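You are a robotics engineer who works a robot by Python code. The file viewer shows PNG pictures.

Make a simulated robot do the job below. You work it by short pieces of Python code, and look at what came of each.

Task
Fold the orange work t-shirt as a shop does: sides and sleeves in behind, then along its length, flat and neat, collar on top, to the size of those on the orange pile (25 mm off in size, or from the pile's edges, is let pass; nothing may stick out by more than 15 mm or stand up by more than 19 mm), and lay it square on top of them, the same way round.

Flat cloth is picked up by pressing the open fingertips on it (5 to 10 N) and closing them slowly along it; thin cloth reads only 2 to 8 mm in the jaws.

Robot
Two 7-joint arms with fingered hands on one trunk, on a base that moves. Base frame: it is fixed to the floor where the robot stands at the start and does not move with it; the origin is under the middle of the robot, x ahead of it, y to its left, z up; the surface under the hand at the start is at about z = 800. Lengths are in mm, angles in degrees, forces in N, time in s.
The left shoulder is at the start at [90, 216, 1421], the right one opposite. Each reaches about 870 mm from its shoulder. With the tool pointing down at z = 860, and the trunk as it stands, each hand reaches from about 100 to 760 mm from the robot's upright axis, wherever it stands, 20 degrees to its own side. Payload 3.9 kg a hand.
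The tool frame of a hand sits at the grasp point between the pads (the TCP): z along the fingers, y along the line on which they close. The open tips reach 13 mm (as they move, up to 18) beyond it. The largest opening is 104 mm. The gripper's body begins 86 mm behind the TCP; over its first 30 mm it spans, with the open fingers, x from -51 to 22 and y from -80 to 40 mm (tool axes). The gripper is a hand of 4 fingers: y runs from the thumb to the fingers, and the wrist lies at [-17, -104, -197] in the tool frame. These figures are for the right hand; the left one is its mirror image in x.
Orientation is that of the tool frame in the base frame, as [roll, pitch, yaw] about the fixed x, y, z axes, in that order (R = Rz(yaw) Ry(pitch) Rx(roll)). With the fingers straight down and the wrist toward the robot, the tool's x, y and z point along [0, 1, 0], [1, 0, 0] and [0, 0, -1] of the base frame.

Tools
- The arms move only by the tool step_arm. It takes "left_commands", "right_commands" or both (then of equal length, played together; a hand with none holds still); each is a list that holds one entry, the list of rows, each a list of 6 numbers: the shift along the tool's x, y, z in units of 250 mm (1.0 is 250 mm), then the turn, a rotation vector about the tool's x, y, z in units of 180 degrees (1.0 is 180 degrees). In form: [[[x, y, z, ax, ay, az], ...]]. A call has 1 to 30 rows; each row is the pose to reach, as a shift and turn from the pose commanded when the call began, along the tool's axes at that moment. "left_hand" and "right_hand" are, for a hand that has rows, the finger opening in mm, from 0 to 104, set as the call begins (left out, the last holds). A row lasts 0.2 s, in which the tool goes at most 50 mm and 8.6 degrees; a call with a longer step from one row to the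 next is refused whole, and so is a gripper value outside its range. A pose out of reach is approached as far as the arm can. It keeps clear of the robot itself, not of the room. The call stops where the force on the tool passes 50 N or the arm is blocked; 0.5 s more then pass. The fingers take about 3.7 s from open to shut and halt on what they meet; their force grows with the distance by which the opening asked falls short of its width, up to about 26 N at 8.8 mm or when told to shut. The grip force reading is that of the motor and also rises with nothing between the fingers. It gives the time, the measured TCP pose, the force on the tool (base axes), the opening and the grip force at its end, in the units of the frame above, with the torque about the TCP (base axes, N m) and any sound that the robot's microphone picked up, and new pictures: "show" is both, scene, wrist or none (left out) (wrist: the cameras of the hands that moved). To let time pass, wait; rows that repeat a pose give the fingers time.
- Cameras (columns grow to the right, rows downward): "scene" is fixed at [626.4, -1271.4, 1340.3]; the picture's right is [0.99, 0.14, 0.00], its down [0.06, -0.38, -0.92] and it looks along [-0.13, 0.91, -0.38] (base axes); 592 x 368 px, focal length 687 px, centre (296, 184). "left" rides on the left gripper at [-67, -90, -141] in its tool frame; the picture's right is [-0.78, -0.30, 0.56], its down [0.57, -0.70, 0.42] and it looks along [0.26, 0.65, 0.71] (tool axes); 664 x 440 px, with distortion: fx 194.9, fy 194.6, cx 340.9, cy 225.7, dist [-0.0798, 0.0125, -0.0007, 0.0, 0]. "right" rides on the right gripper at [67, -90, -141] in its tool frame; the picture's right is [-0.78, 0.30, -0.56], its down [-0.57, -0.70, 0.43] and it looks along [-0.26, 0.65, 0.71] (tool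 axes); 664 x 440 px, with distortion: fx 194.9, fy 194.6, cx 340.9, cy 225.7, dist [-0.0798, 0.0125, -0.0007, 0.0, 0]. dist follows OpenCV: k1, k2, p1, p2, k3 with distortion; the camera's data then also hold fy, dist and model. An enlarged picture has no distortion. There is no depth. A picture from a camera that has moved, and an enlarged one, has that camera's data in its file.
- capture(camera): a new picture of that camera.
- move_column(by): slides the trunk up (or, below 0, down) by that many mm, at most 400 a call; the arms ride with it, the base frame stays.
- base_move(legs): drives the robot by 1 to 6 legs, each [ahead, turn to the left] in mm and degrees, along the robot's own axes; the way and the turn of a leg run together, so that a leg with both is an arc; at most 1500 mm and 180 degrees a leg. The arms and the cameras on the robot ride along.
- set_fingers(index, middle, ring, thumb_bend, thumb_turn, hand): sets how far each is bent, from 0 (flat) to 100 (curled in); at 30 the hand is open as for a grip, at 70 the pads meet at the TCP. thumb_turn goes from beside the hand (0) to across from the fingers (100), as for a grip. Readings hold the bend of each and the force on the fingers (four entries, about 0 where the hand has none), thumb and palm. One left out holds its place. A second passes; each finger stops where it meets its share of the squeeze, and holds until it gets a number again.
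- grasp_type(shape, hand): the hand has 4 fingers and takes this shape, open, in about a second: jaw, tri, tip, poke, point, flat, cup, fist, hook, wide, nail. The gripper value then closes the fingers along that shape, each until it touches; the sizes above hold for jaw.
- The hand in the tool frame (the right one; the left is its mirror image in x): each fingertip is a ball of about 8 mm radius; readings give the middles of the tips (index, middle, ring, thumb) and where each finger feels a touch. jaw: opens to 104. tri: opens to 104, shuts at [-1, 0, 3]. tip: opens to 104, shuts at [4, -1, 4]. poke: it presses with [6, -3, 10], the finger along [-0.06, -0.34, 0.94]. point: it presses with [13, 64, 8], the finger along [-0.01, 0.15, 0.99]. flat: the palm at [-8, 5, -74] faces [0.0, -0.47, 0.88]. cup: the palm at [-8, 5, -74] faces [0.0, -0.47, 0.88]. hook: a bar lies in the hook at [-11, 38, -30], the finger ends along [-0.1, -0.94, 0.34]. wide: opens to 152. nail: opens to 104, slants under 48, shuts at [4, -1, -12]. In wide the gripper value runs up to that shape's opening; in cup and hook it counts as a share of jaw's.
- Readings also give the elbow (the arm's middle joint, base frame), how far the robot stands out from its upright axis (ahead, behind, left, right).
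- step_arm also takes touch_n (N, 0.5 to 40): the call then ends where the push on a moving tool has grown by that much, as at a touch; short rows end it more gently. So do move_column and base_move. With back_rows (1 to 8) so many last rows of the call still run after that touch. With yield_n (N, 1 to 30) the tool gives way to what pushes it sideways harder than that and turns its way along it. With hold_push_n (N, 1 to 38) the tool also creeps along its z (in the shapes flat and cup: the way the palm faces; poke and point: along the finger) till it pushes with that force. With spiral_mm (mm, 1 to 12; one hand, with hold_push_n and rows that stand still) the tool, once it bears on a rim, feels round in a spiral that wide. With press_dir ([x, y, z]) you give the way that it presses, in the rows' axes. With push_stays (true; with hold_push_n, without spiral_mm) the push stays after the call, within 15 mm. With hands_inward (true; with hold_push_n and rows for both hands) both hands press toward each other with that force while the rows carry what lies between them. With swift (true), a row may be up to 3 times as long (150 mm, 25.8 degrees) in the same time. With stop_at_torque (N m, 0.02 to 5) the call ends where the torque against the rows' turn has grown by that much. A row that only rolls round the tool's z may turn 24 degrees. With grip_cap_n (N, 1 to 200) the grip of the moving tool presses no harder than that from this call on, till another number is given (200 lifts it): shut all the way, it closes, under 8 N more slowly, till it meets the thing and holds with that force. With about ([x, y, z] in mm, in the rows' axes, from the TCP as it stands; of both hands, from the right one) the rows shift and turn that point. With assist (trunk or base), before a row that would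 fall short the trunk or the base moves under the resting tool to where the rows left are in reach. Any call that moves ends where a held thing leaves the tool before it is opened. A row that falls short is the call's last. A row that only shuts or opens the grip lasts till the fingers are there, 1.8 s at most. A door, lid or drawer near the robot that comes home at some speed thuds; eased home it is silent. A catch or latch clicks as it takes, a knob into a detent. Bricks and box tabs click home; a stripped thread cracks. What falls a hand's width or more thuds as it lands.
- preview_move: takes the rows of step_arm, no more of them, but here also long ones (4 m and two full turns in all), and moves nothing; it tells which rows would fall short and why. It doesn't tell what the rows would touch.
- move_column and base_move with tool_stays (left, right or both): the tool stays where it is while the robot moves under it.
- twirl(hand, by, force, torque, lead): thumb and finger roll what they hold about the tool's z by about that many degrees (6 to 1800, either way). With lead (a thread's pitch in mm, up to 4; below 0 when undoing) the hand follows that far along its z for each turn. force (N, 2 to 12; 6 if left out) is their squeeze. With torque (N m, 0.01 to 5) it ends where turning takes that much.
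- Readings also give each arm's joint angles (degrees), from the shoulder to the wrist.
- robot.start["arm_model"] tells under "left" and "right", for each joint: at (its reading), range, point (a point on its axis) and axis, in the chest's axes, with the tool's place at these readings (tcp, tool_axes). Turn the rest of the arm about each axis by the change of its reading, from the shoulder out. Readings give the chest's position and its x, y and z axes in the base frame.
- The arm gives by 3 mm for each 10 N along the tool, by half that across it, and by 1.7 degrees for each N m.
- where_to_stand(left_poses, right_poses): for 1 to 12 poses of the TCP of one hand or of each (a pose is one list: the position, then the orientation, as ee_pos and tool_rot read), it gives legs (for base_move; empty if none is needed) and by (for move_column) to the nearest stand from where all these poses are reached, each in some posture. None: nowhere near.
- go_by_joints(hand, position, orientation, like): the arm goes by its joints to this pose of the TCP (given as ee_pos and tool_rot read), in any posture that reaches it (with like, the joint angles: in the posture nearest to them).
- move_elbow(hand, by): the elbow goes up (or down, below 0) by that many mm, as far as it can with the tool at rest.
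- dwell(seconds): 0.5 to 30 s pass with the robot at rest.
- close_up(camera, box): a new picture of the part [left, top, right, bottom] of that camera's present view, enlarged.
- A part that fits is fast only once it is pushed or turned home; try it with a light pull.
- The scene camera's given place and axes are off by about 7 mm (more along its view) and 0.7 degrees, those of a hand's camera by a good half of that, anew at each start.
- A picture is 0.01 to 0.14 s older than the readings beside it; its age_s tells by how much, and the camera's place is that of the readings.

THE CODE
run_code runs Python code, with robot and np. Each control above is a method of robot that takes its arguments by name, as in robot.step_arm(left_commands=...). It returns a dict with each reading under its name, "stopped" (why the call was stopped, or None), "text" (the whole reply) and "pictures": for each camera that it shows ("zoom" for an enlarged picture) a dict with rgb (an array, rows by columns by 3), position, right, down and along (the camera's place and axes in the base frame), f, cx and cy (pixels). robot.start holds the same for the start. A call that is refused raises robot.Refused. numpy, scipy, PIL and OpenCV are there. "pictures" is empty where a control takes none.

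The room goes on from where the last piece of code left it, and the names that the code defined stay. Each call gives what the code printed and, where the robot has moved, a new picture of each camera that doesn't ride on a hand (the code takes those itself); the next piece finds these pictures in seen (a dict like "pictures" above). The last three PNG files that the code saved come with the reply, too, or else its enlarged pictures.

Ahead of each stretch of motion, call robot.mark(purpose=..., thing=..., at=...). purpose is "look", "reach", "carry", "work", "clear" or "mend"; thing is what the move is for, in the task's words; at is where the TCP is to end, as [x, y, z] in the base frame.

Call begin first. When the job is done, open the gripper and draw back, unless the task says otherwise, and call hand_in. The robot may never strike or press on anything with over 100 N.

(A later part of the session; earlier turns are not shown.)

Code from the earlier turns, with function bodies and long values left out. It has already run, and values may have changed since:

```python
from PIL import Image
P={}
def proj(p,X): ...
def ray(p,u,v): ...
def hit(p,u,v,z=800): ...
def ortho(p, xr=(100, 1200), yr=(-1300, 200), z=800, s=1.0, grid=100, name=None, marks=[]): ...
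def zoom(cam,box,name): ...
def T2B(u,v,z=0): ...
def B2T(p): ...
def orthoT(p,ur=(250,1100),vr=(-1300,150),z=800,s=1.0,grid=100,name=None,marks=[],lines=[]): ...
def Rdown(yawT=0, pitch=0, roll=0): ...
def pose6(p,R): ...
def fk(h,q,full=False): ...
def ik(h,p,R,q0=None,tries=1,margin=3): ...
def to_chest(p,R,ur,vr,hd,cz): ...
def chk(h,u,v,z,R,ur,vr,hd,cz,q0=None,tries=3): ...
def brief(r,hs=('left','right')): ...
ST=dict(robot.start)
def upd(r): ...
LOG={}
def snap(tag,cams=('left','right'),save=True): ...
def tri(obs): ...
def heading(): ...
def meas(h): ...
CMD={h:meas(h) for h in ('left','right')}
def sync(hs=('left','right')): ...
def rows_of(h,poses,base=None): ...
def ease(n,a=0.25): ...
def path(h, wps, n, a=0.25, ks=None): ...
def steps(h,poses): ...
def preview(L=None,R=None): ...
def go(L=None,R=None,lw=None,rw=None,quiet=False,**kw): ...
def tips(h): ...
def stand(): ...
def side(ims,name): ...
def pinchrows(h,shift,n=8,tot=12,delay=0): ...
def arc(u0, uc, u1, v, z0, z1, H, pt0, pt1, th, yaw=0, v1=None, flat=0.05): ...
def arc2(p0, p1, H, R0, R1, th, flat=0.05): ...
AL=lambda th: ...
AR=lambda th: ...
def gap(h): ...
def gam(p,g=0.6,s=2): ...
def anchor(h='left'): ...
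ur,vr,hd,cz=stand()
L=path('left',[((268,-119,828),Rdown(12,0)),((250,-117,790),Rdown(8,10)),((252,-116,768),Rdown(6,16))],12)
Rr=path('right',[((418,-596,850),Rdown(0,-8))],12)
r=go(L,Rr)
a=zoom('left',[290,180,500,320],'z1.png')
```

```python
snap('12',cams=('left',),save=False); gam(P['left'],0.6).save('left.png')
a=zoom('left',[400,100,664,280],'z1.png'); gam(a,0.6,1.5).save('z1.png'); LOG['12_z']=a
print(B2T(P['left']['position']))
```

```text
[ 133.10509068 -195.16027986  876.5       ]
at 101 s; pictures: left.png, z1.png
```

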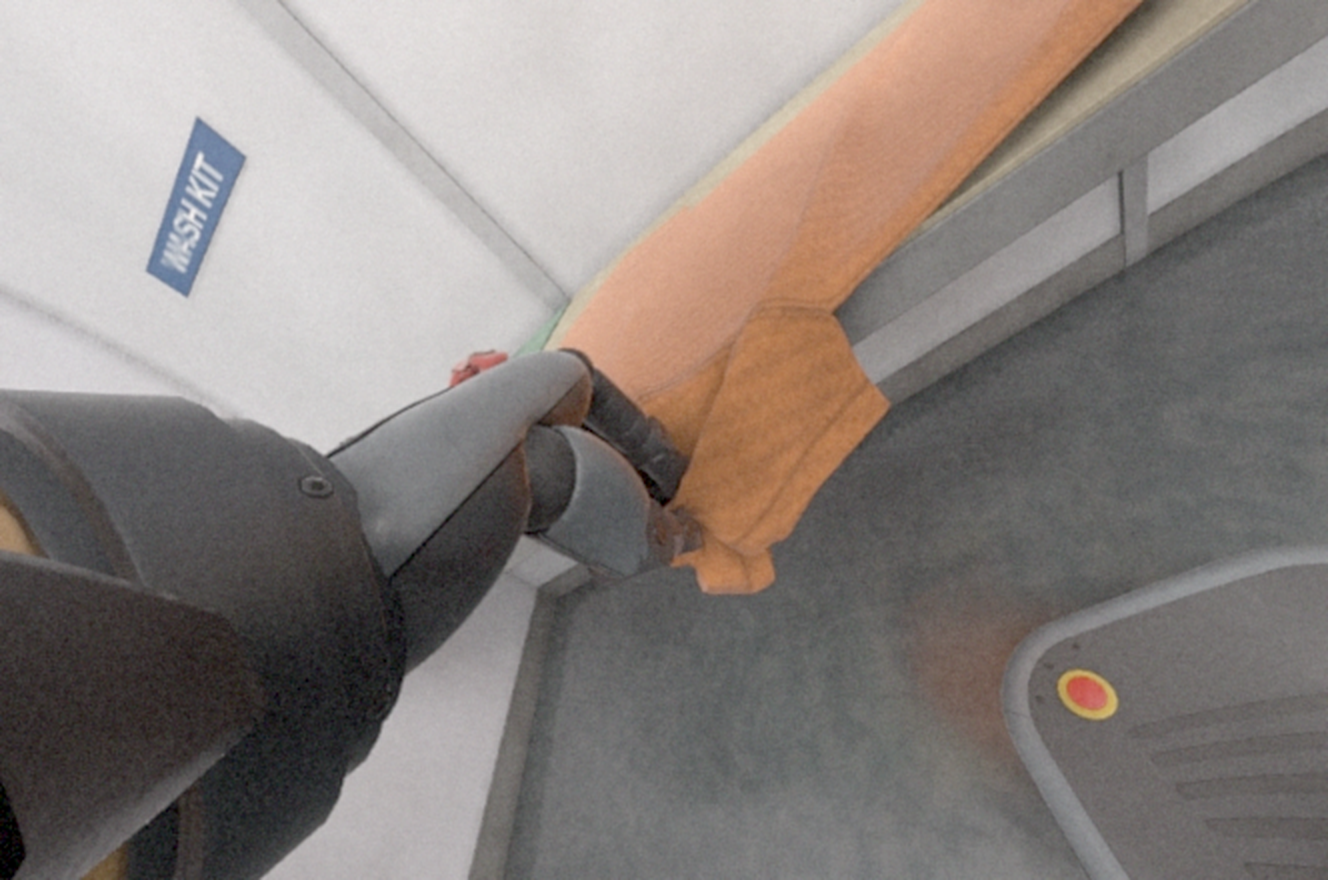

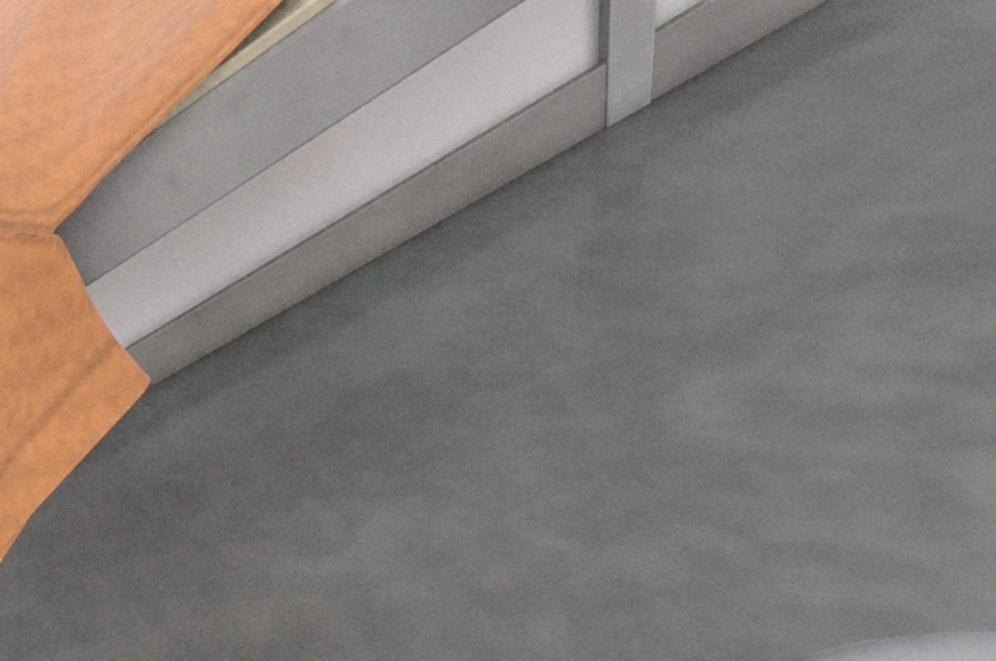

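```python
for i in range(6):
    p,R=CMD['left']; q=(p+T2B(-2.5,0,-9),R)
    r=go([((p+q[0])/2,R),q],quiet=True); CMD['left']=q if not r['stopped'] else meas('left')
    print(B2T(r['left_ee_pos']).round(1),anchor(),r['left_wrist_torque'],gap('left'),r['right_wrist_force'])
    f=np.linalg.norm(r['left_wrist_force'])
    if r['stopped'] or f>18 or min(gap('left'))<15.5: break
snap('13',cams=('left',),save=False); gam(P['left'],0.6).save('left.png'); c=zoom('scene',[90,170,280,300],'z3.png')
```

```text
>> ["left joints allow a turn about the tool's z of: [150.0, -80.0]"]
[ 249.3 -115.9  756.5] (array([ 0.8, -0.5,  1. ]), 1.4, array([ 190., -126.,  797.])) [0.03, 0.09, 0.03] [19.9, 17.2, 25.8] [0.1, 1.2, 0.5]
  >> ["left joints allow a turn about the tool's z of: [150.0, -80.0]"]
[ 246.5 -116.1  748.4] (array([ 0.6, -0.6,  1.3]), 1.5, array([ 196., -127.,  797.])) [0.03, 0.1, 0.01] [19.9, 17.2, 25.8] [0.1, 1.4, 0.5]
  >> ["left joints allow a turn about the tool's z of: [150.0, -80.0]"]
[ 243.5 -116.6  739.1] (array([ 0.8, -0.8,  1.3]), 1.7, array([ 187., -129.,  797.])) [0.05, 0.13, 0.03] [19.9, 17.2, 25.8] [0.2, 1.4, 0.5]
  >> ["left joints allow a turn about the tool's z of: [160.0, -80.0]"]
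[ 241.8 -116.1  730.1] (array([ 0.9, -1.2,  1.2]), 1.9, array([ 238., -165.,  797.])) [0.04, 0.05, 0.05] [19.9, 17.2, 25.8] [0.0, 1.7, 0.4]
  >> ["left joints allow a turn about the tool's z of: [160.0, -80.0]"]
[ 238.9 -116.3  720.8] (array([ 0.9, -1.1,  1.4]), 2.0, array([ 238., -167.,  797.])) [0.02, 0.09, 0.02] [19.9, 17.2, 25.8] [0.1, 1.8, 0.4]
  >> ["left joints allow a turn about the tool's z of: [160.0, -80.0]"]
[ 236.4 -115.7  712.2] (array([ 0.9, -1.6,  1.7]), 2.5, array([ 229., -177.,  797.])) [0.05, 0.1, 0.04] [19.9, 17.2, 25.8] [0.0, 2.2, 0.4]
at 106 s; pictures: scene, left.png, z3.png
```

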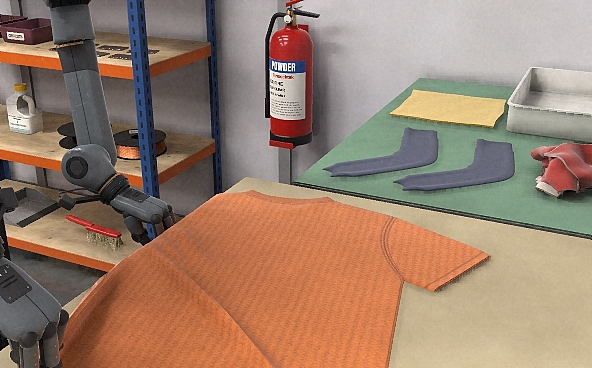

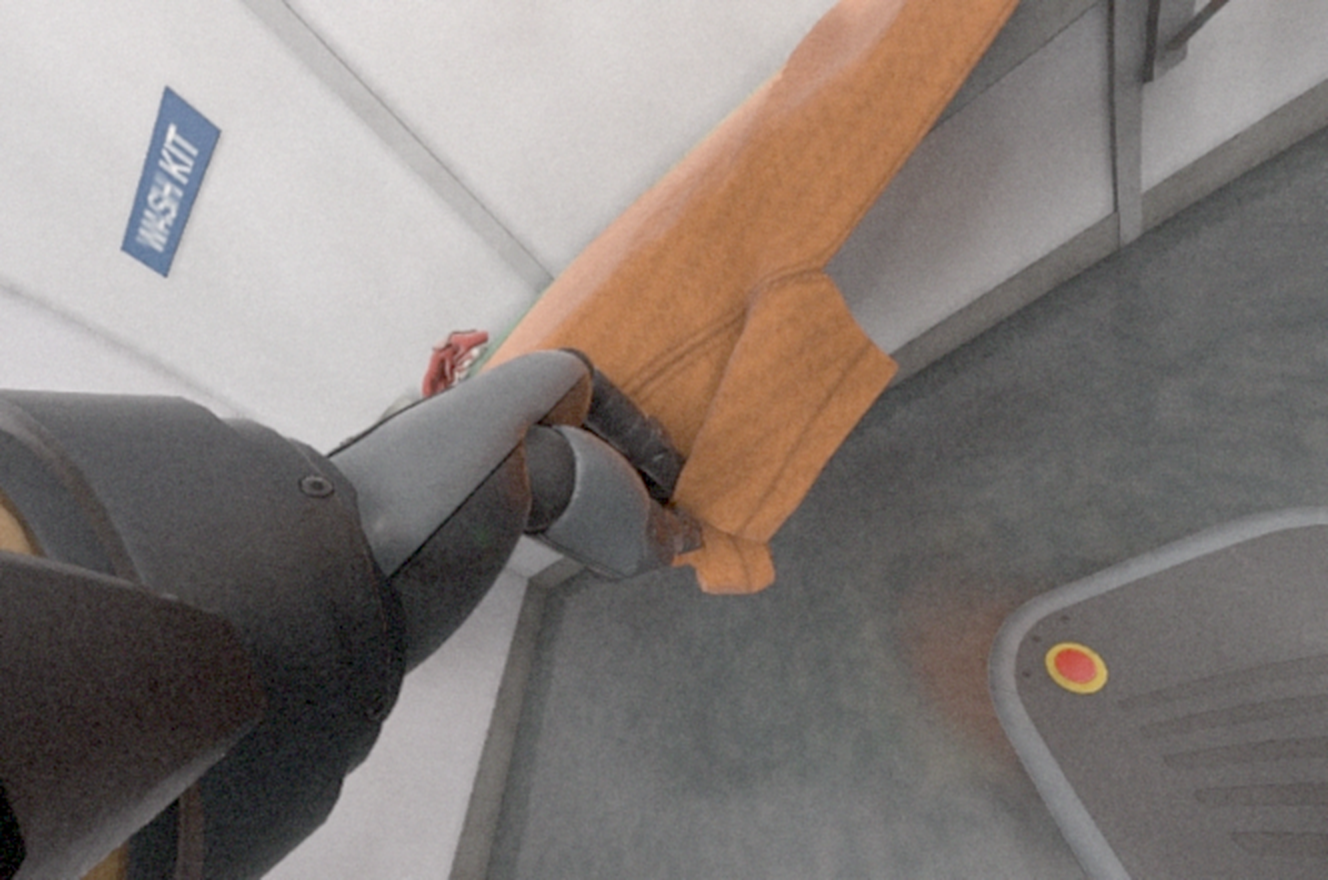

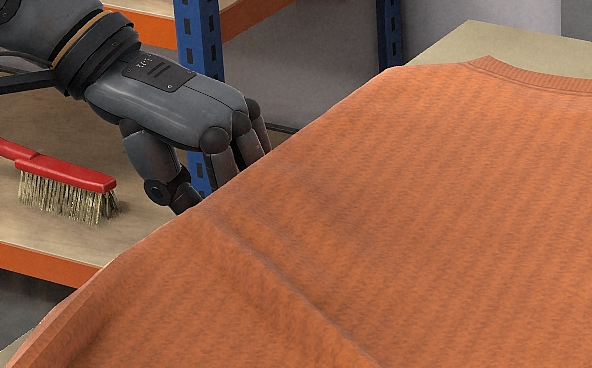

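```python
snap('14',cams=('right','scene'),save=False)
side([orthoT(P['scene'],vr=(-700,150),ur=(200,1050),z=803,s=0.9,grid=50),orthoT(P['right'],vr=(-800,-100),ur=(200,1050),z=804,s=0.9,grid=50)],'o.png')
im=Image.fromarray(P['right']['rgb']); im.resize((im.width*2,im.height*2),Image.LANCZOS).save('right.png')
```

```text
at 106 s; pictures: o.png, right.png
```

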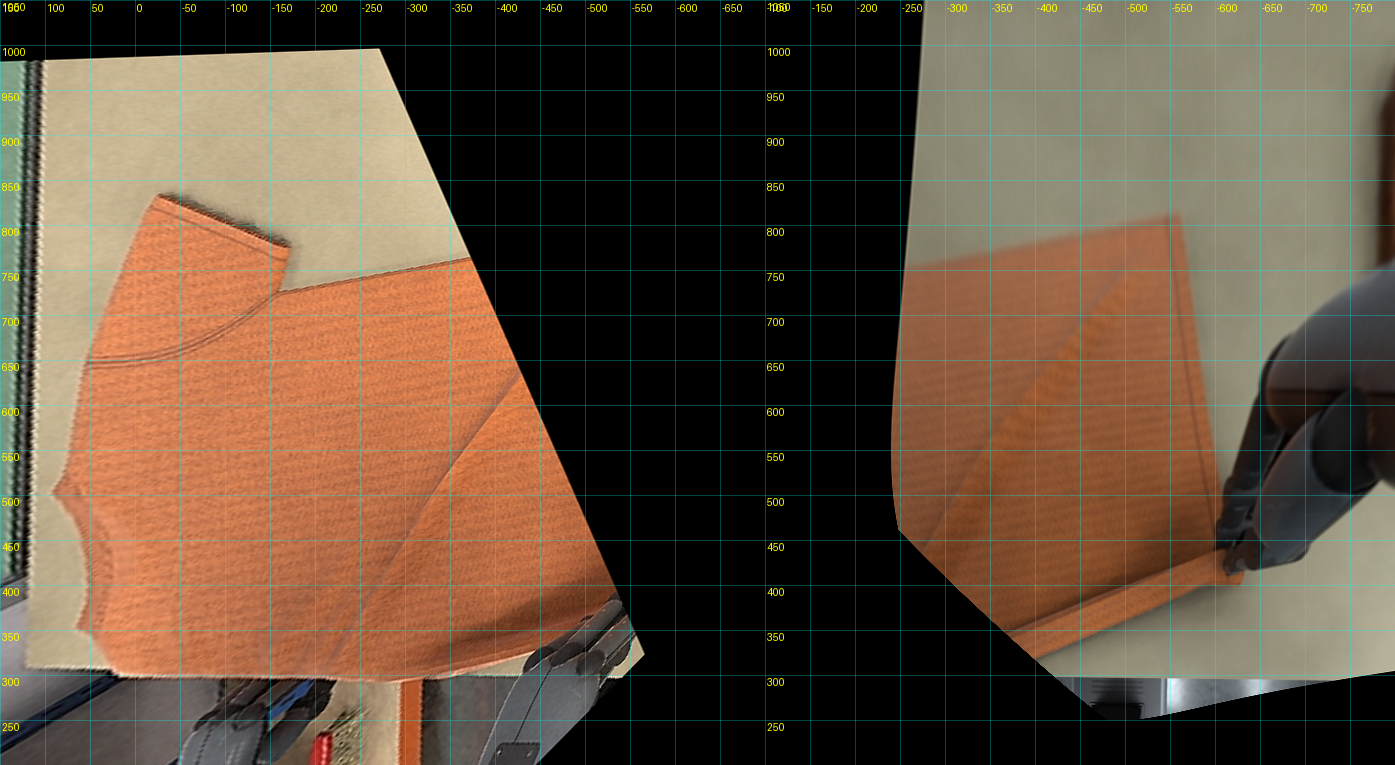

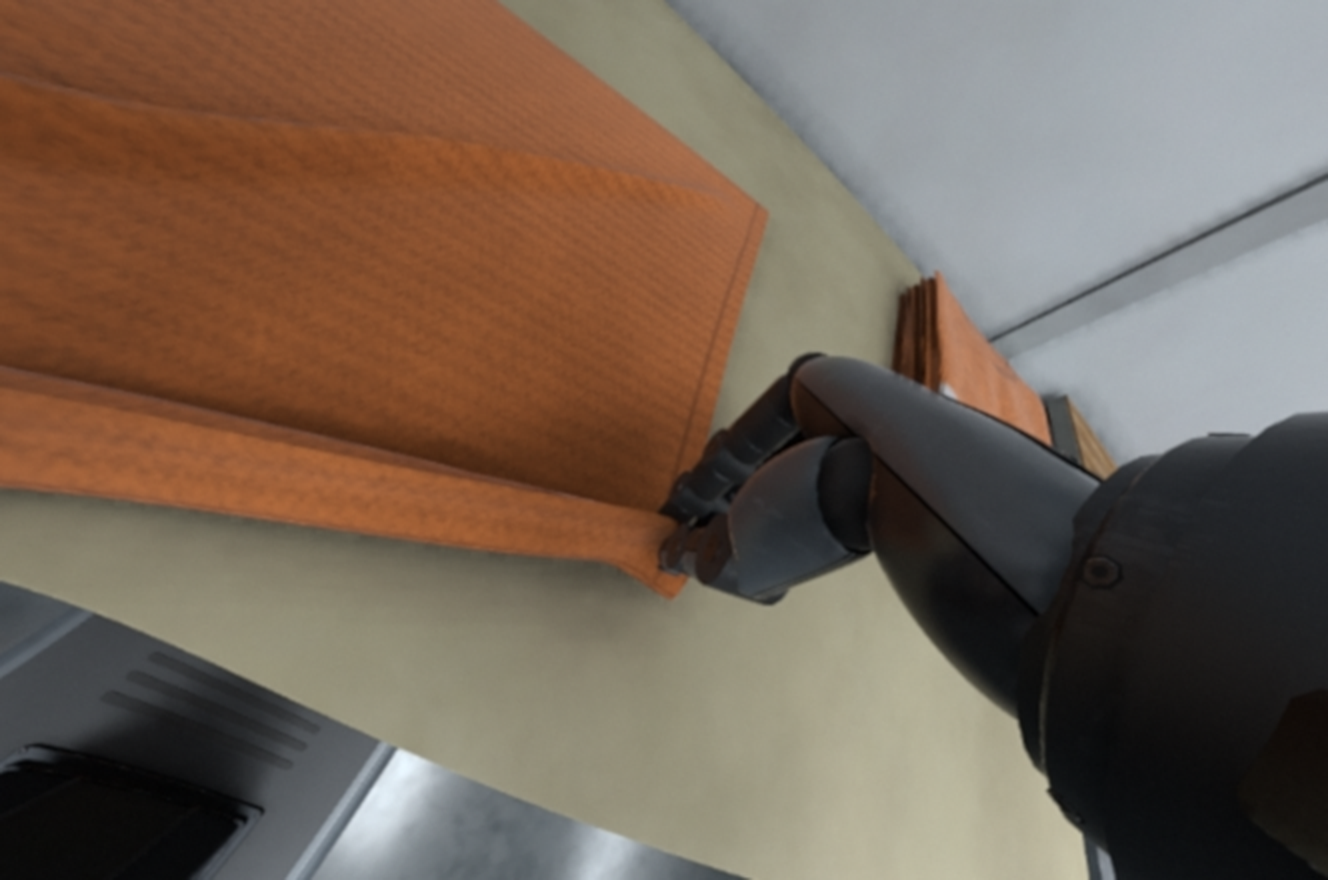

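```python
robot.mark(purpose='work',thing='near side and sleeve of the orange work t-shirt',at=[float(x) for x in T2B(454,-85,822)])
L=path('left',[((228,-119,770),Rdown(10,10)),((230,-122,830),Rdown(12,2)),((265,-117,892),Rdown(10,-6)),((325,-104,924),Rdown(6,-14))],22)
Rr=path('right',[((421,-595,862),Rdown(8,-17))],22)
preview(L,Rr)
r=go(L,Rr)
print(anchor(),gap('left'),gap('right'))
snap('15')
```

```text
L steps [16.9  2.1]
R steps [0.8 0.7]
every row is in reach
left fingertips at the last pose, as now bent (base frame): [[293.0, -196.0, 913.0], [296.0, -177.0, 912.0], [290.0, -158.0, 920.0], [282.0, -182.0, 921.0]]
right fingertips at the last pose, as now bent (base frame): [[251.0, -679.0, 857.0], [250.0, -697.0, 857.0], [244.0, -714.0, 862.0], [236.0, -685.0, 863.0]]
t 111.1 stopped None robot [-6.1, -394.7, -16.4] chest z 1397.8
  left uvz [ 324.9 -104.2  920.9] rot [-166.0, -0.1, 80.6] F [0.1, -0.3, 0.0] w 0.0 g 26.0 q [-48.0, 65.0, -28.5, 135.1, -8.3, -47.8, 69.4]
  right uvz [ 420.3 -594.7  861.9] rot [-163.2, -0.4, 82.8] F [0.5, 1.5, 1.1] w 0.0 g 25.6 q [-17.3, 44.6, -41.1, 118.1, 6.4, -58.5, 41.4]
  >> ["left joints allow a turn about the tool's z of: [50.0, -100.0]", "right joints allow a turn about the tool's z of: [110.0, -240.0]"]
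code35:5: RuntimeWarning: divide by zero encountered in divide
  return B2T(F).round(1),round(float(np.linalg.norm(F)),1),B2T(p+F*(797-p[2])/F[2]).round()
code35:5: RuntimeWarning: invalid value encountered in divide
  return B2T(F).round(1),round(float(np.linalg.norm(F)),1),B2T(p+F*(797-p[2])/F[2]).round()
code4:5: RuntimeWarning: invalid value encountered in matmul
  def B2T(p): p=np.asarray(p,float); return np.stack([p@U,p@V,p@Z],-1)
(array([ 0.2, -0.3,  0. ]), 0.3, array([nan, nan, nan])) [18.1, 17.3, 26.5] [17.4, 20.5, 30.9]
at 111 s; pictures: scene, left.png, right.png
```

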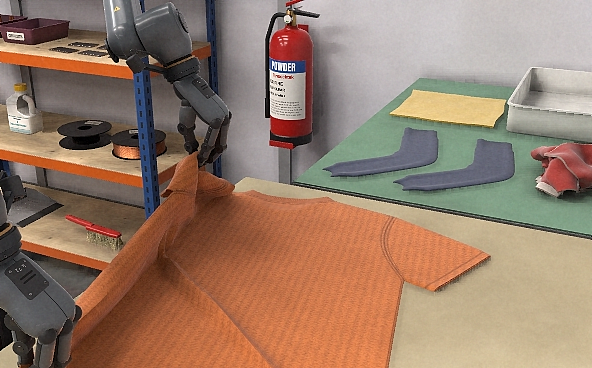

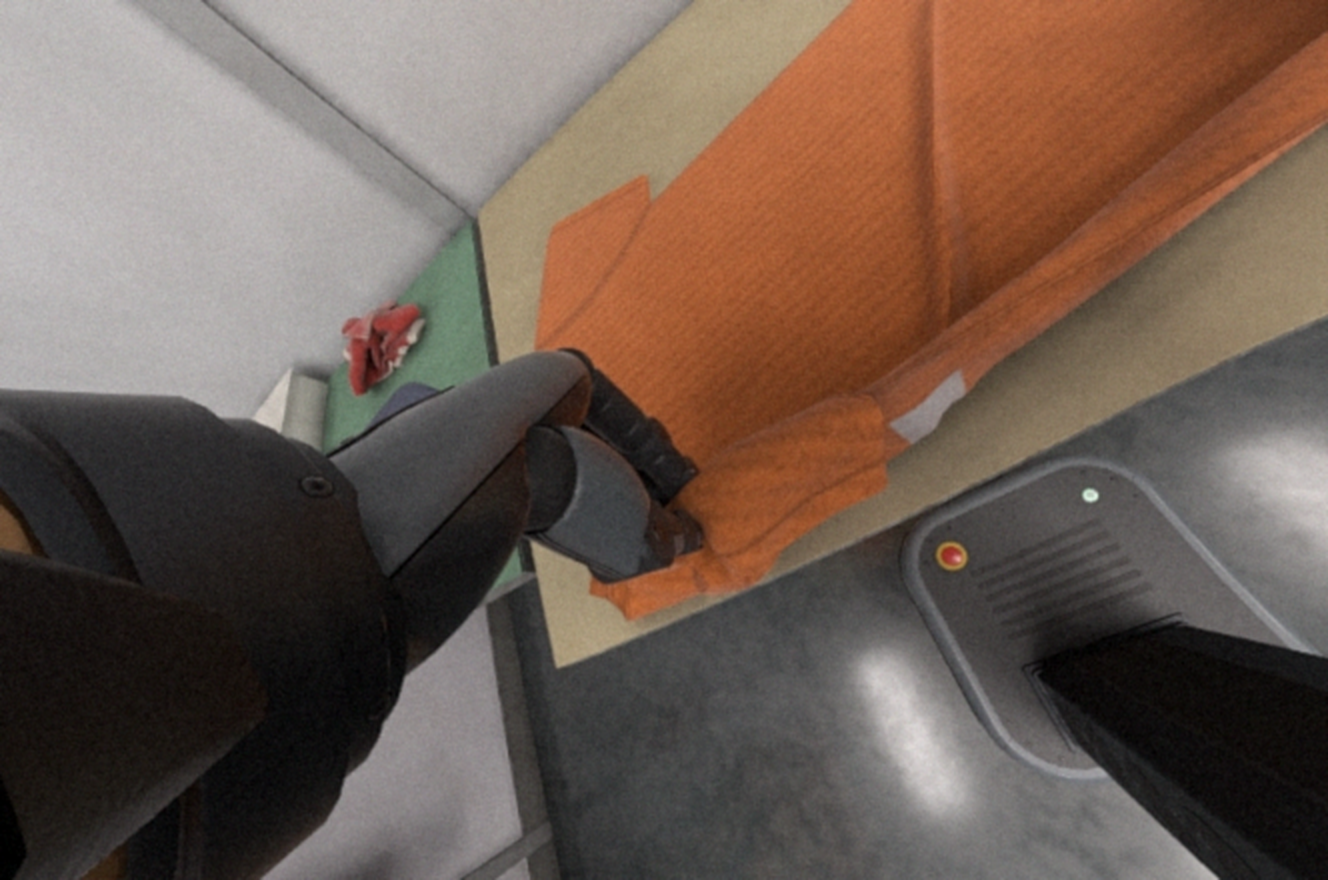

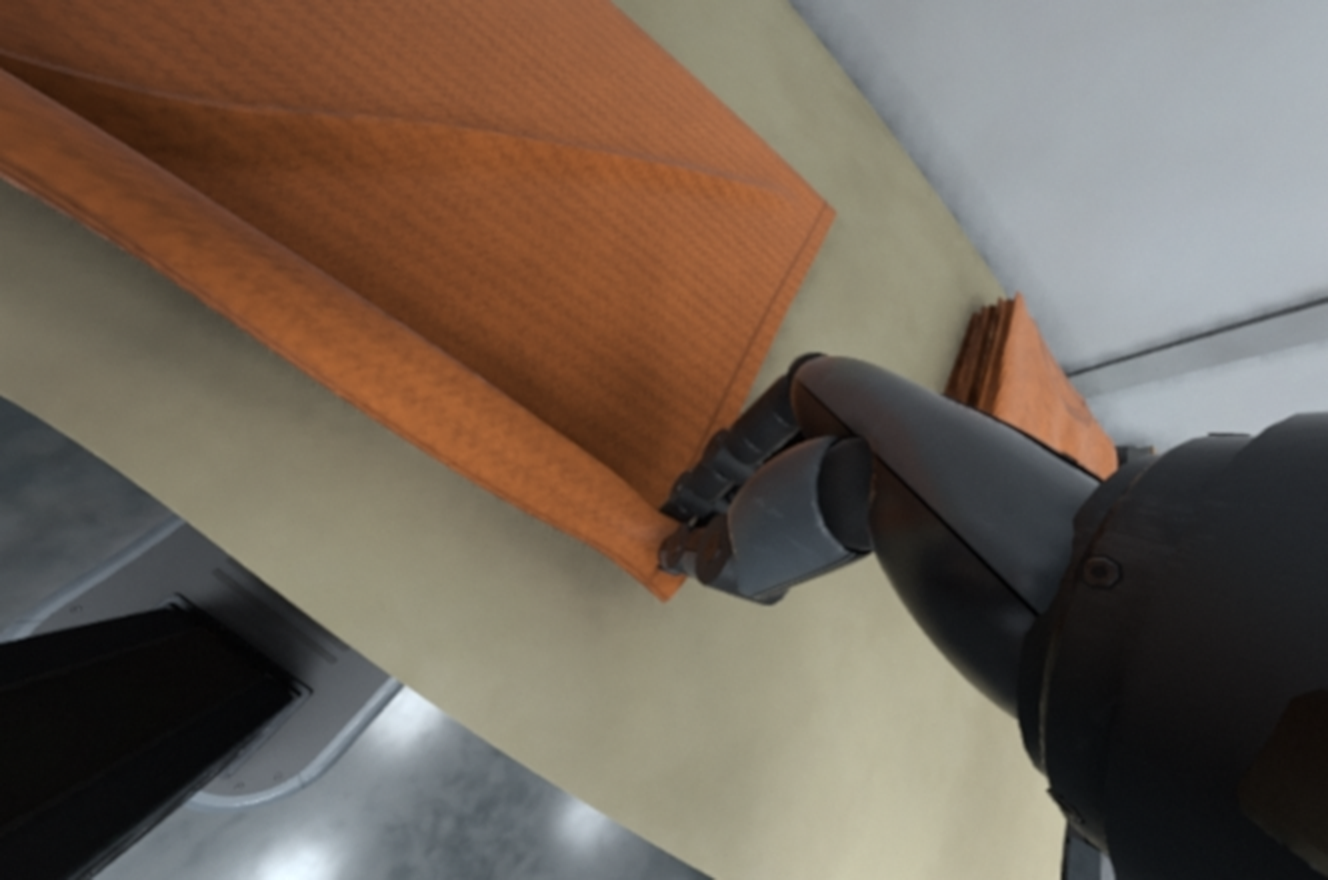

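```python
def anchor(h='left'):
    F=np.array(ST[h+'_wrist_force']); return B2T(F).round(1)
L=path('left',[((385,-94,903),Rdown(0,-22)),((430,-87,862),Rdown(-6,-28)),((448,-84,832),Rdown(-9,-32))],14)
Rr=path('right',[((445,-591,855),Rdown(9,-25)),((461,-589,842),Rdown(10,-31)),((468,-588,833),Rdown(10,-35))],14)
r=go(L,Rr)
print(gap('left'),gap('right'))
snap('16')
side([orthoT(seen['scene'] if False else robot.capture(camera='scene')['pictures']['scene'],vr=(-600,150),ur=(250,850),z=806,s=0.9,grid=50),orthoT(P['left'],vr=(-600,150),ur=(250,850),z=801,s=0.9,grid=50),orthoT(P['right'],vr=(-700,-200),ur=(250,850),z=807,s=0.9,grid=50)],'o.png')
```

```text
t 114.6 stopped None robot [-6.1, -394.7, -16.4] chest z 1397.3
  left uvz [447.5 -83.7 829.1] rot [-147.9, 0.0, 65.6] F [-0.1, -0.5, 0.2] w 0.0 g 25.4 q [-0.2, 58.4, -47.1, 105.2, 37.5, -58.1, 35.8]
  right uvz [ 467.8 -587.2  834.1] rot [-145.3, -0.1, 84.4] F [0.8, 2.2, 2.0] w 0.0 g 25.7 q [3.9, 36.5, -44.2, 100.1, 27.7, -75.3, 32.8]
  >> ["left joints allow a turn about the tool's z of: [130.0, -160.0]", "right joints allow a turn about the tool's z of: [100.0, -110.0]"]
[18.1, 17.3, 26.5] [16.0, 20.2, 31.2]
at 115 s; pictures: scene, left.png, right.png, o.png
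```

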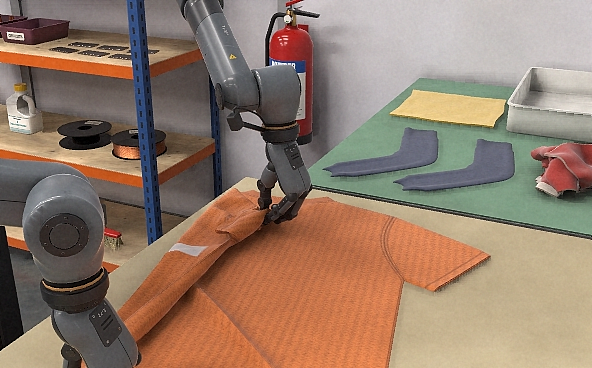

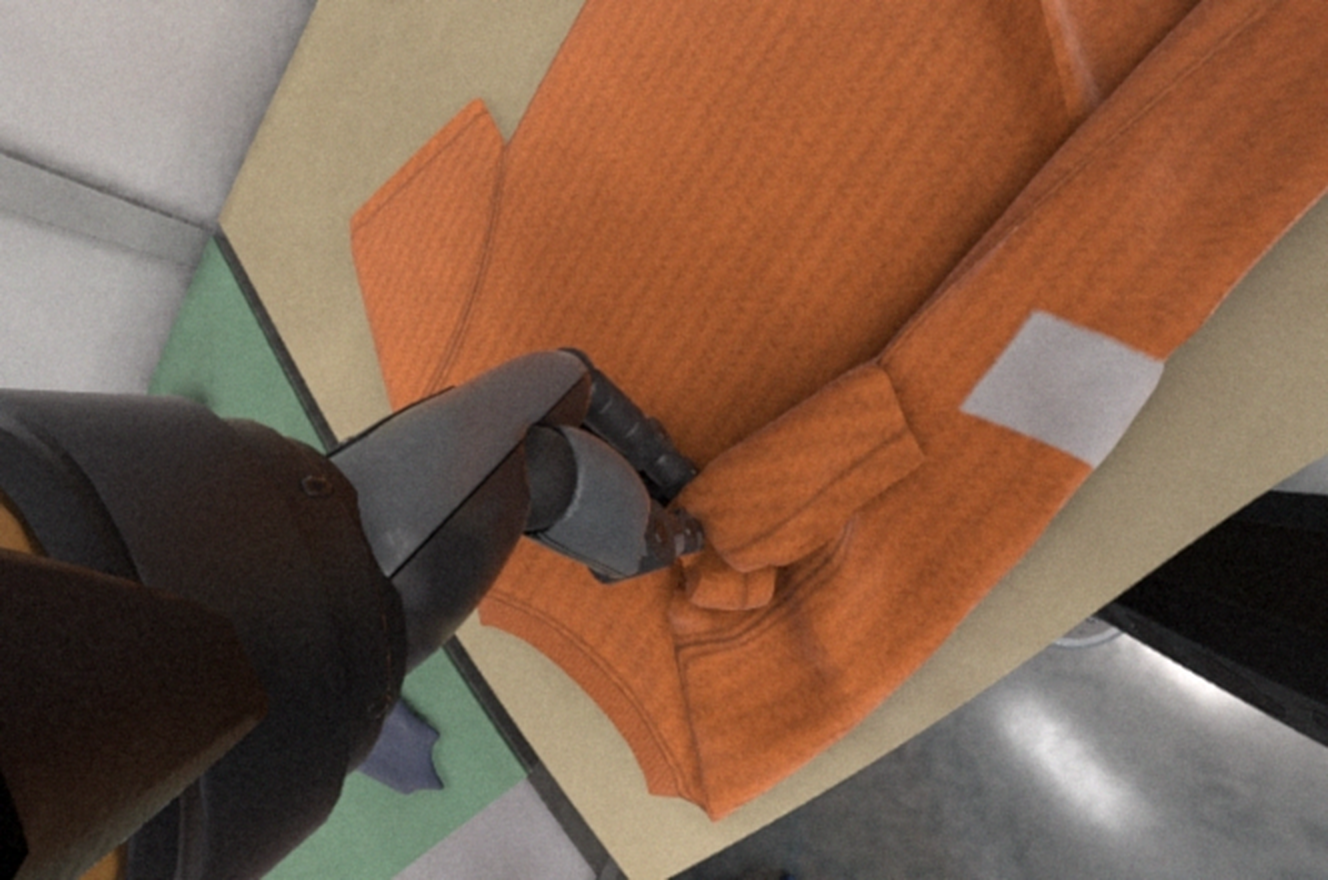

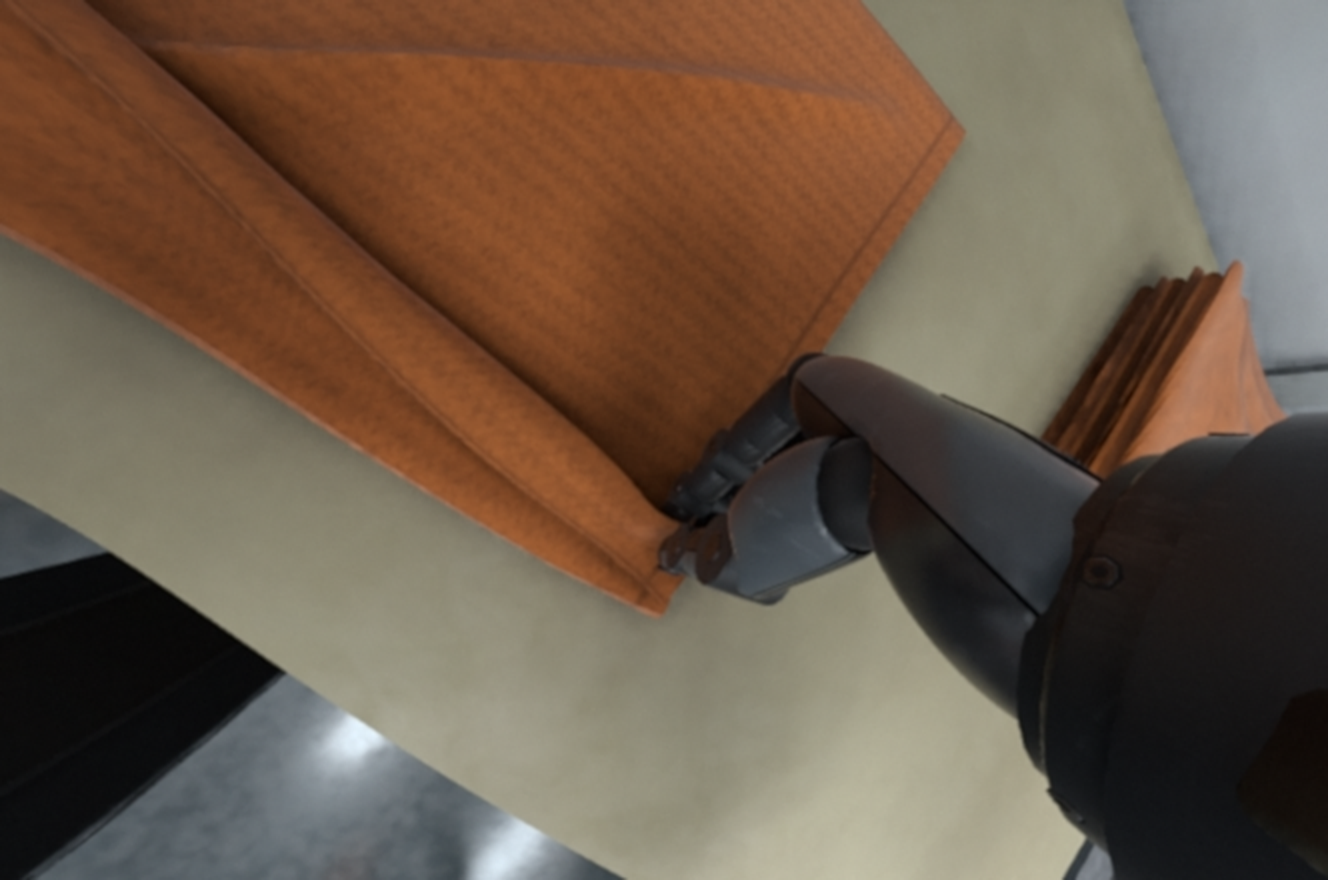

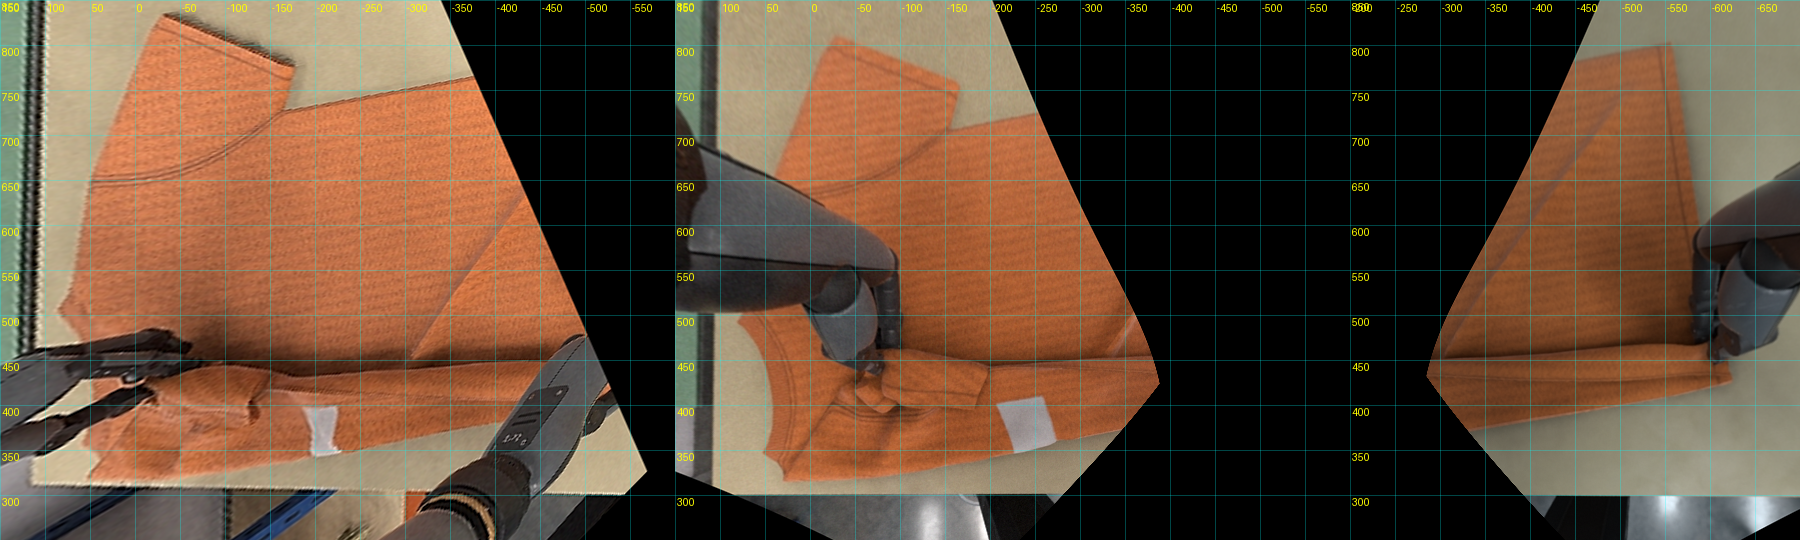

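```python
L=path('left',[((436,-77,823),Rdown(-9,-34))],4); Rr=path('right',[((463,-587,828),Rdown(10,-36))],4)
r=go(L,Rr)
robot.mark(purpose='clear',thing='near side and sleeve of the orange work t-shirt',at=[float(x) for x in T2B(520,-60,920)])
L=path('left',[((441,-77,829),Rdown(-9,-34)),((452,-77,838),Rdown(-9,-33))],6,a=0.1)
Rr=path('right',[((468,-586,834),Rdown(10,-36)),((479,-584,843),Rdown(10,-35))],6,a=0.1)
r=go(L,Rr,lw=45,rw=45)
L=path('left',[((490,-70,880),Rdown(-3,-22)),((540,-55,930),Rdown(5,-8))],10)
Rr=path('right',[((515,-578,885),Rdown(10,-22)),((560,-565,935),Rdown(10,-8))],10)
r=go(L,Rr)
snap('17')
def trio(name='o.png',vr=(-700,150),ur=(250,900),s=0.75,z=806):
    sc=robot.capture(camera='scene')['pictures']['scene']; P['scene']=sc
    side([orthoT(sc,vr=vr,ur=ur,z=z,s=s,grid=50),orthoT(P['left'],vr=vr,ur=ur,z=z-5,s=s,grid=50),orthoT(P['right'],vr=vr,ur=ur,z=z+1,s=s,grid=50)],name)
trio()
```

```text
t 116.1 stopped None robot [-6.1, -394.7, -16.4] chest z 1397.3
  left uvz [435.  -77.  820.4] rot [-145.8, -0.2, 65.6] F [0.6, -1.2, 2.4] w 0.0 g 25.8 q [-0.5, 58.4, -47.8, 103.9, 38.5, -58.3, 34.9]
  right uvz [ 462.6 -587.1  828.6] rot [-144.0, -0.2, 84.4] F [1.3, 2.5, 2.1] w 0.0 g 25.7 q [4.0, 36.0, -44.6, 99.1, 28.2, -75.6, 32.6]
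  >> ["left joints allow a turn about the tool's z of: [120.0, -150.0]", "right joints allow a turn about the tool's z of: [100.0, -110.0]"]
t 117.5 stopped None robot [-6.1, -394.7, -16.4] chest z 1397.3
  left uvz [451.  -77.1 834.8] rot [-146.5, 0.0, 65.6] F [-0.1, 0.1, 0.0] w 43.7 g 0.1 q [1.0, 59.0, -46.6, 104.8, 40.3, -59.7, 34.4]
  right uvz [ 478.6 -583.9  844. ] rot [-145.1, 0.0, 84.4] F [0.9, 1.9, 1.7] w 43.9 g 0.0 q [5.5, 35.9, -43.8, 100.1, 28.5, -77.2, 32.8]
  >> ["left joints allow a turn about the tool's z of: [130.0, -140.0]", "right joints allow a turn about the tool's z of: [80.0, -110.0]"]
t 119.9 stopped None robot [-6.1, -394.7, -16.4] chest z 1396.7
  left uvz [540.5 -54.9 926.2] rot [-172.0, 0.0, 79.7] F [0.1, 0.0, 0.1] w 43.5 g 0.1 q [-10.4, 63.1, -31.2, 115.4, 19.9, -49.9, 55.7]
  right uvz [ 559.5 -564.8  935.9] rot [-172.0, -0.2, 84.8] F [0.2, 0.8, 0.6] w 43.7 g 0.0 q [1.4, 39.8, -38.9, 114.5, 13.5, -64.5, 38.3]
  >> ["left joints allow a turn about the tool's z of: [40.0, -90.0]", "right joints allow a turn about the tool's z of: [100.0, -220.0]"]
at 120 s; pictures: scene, left.png, right.png, o.png
```

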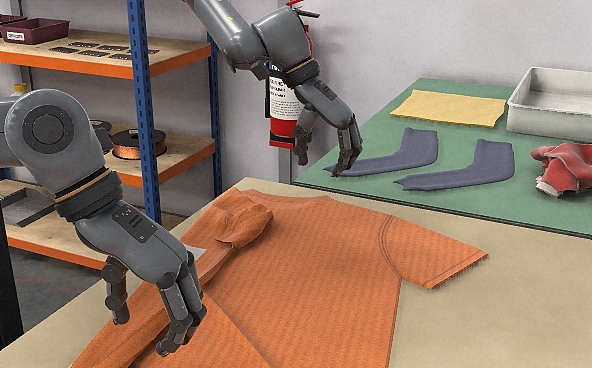

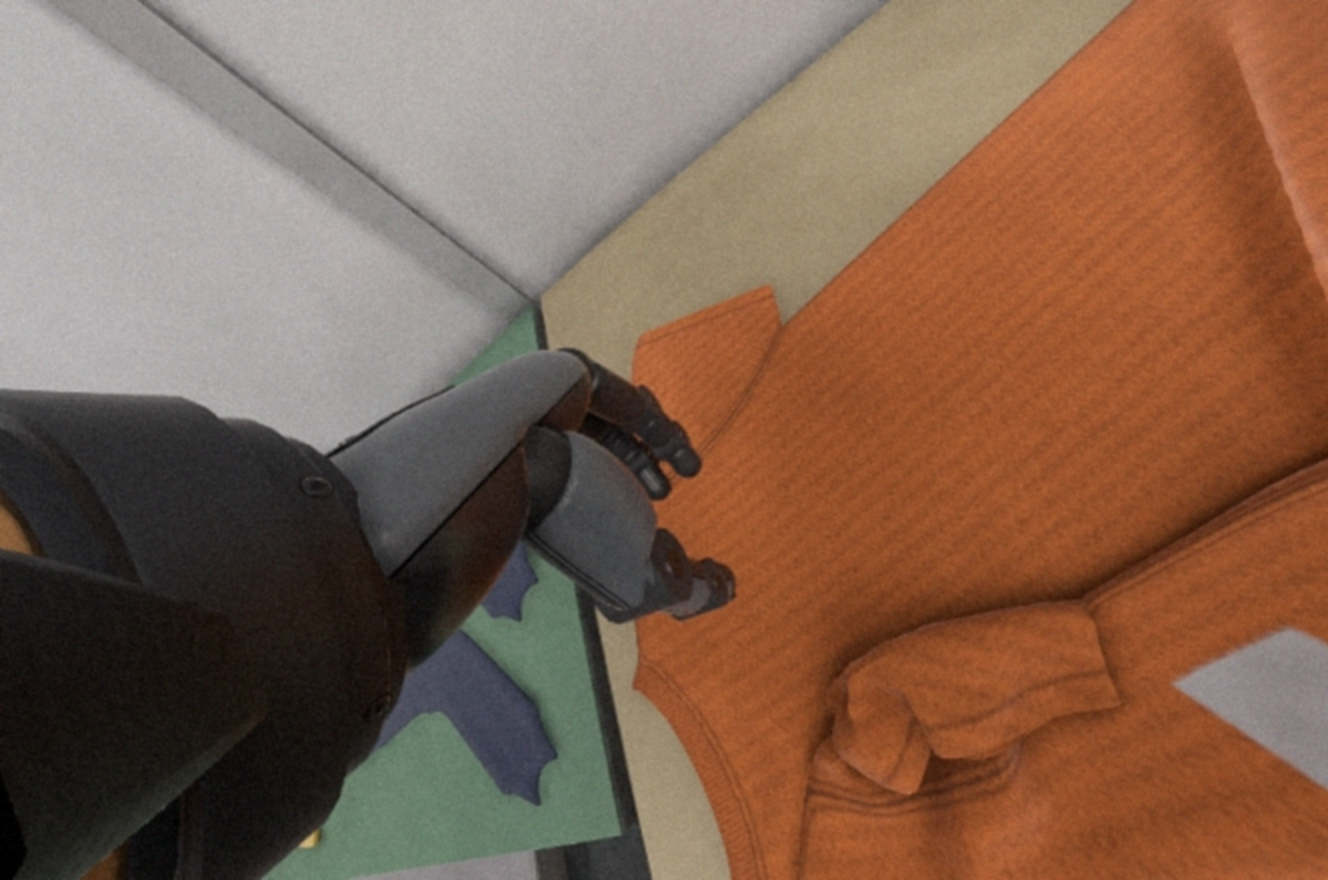

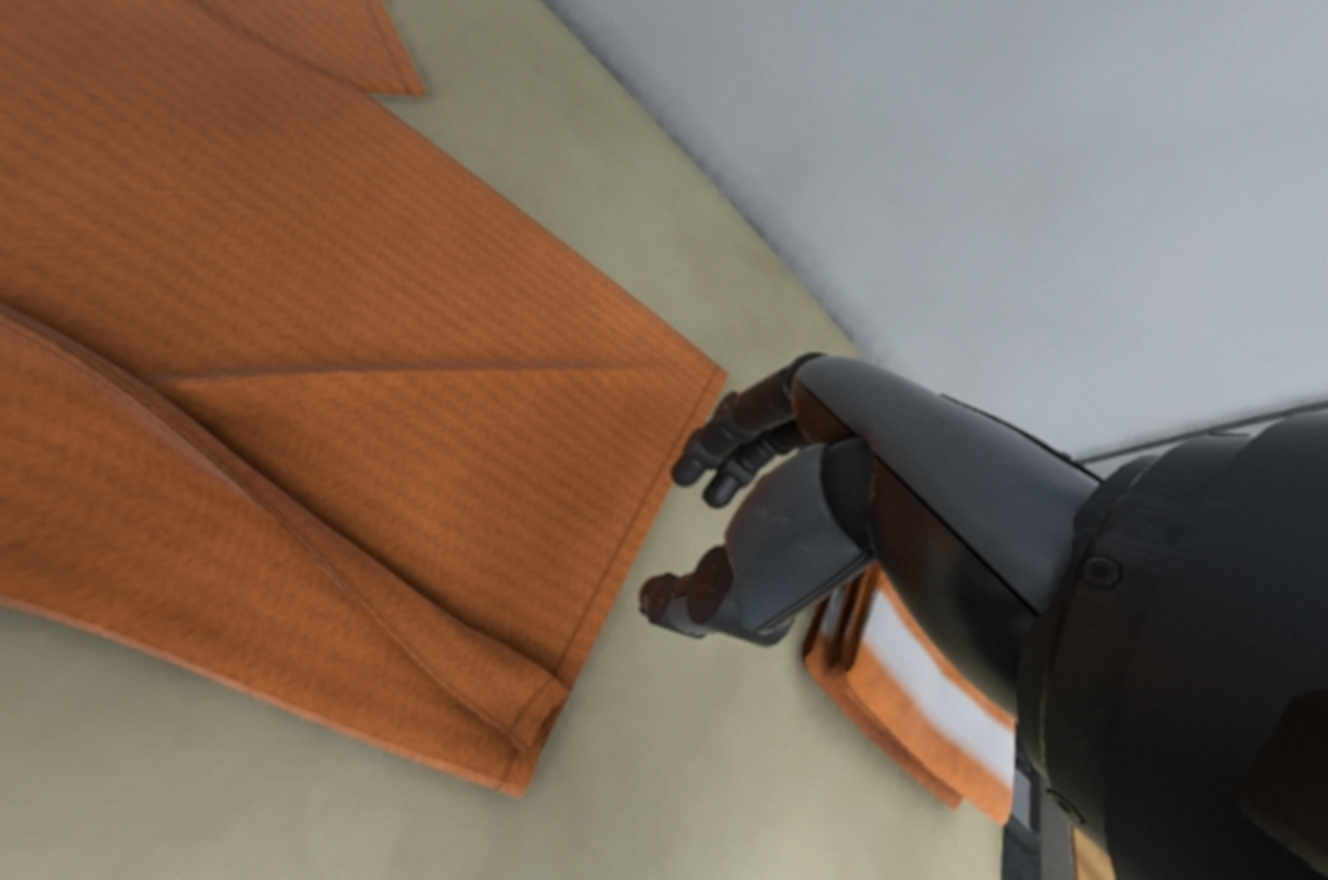

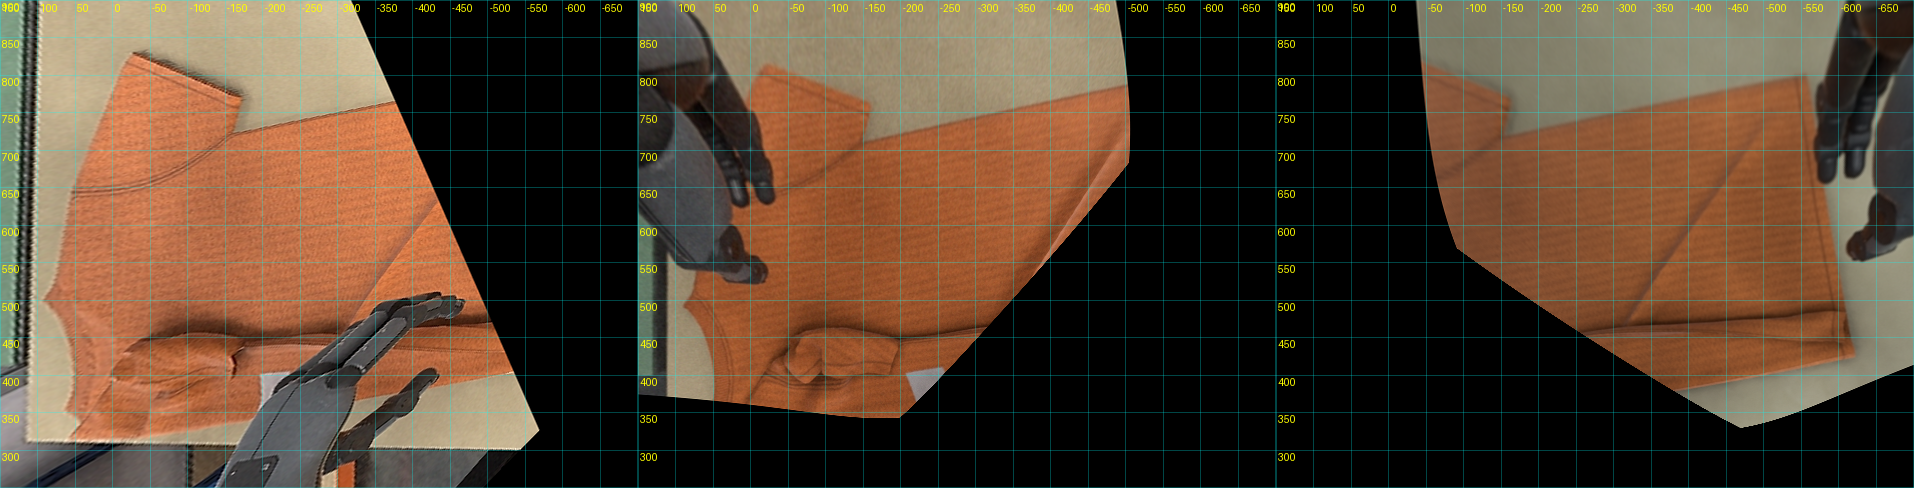

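```python
a=zoom('left',[380,280,590,420],'z1.png'); gam(a,0.75,1.6).save('z1.png'); LOG['17_zl']=a
c=zoom('scene',[190,180,295,260],'z3.png'); gam(c,0.9,1.8).save('z3.png'); LOG['17_zs']=c
b=zoom('right',[130,250,330,410],'z2.png'); gam(b,0.75,1.6).save('z2.png'); LOG['17_zr']=b
print(a['rgb'].shape,b['rgb'].shape,c['rgb'].shape)
```

```text
(441, 664, 3) (441, 664, 3) (368, 592, 3)
at 120 s; pictures: z1.png, z3.png, z2.png
```

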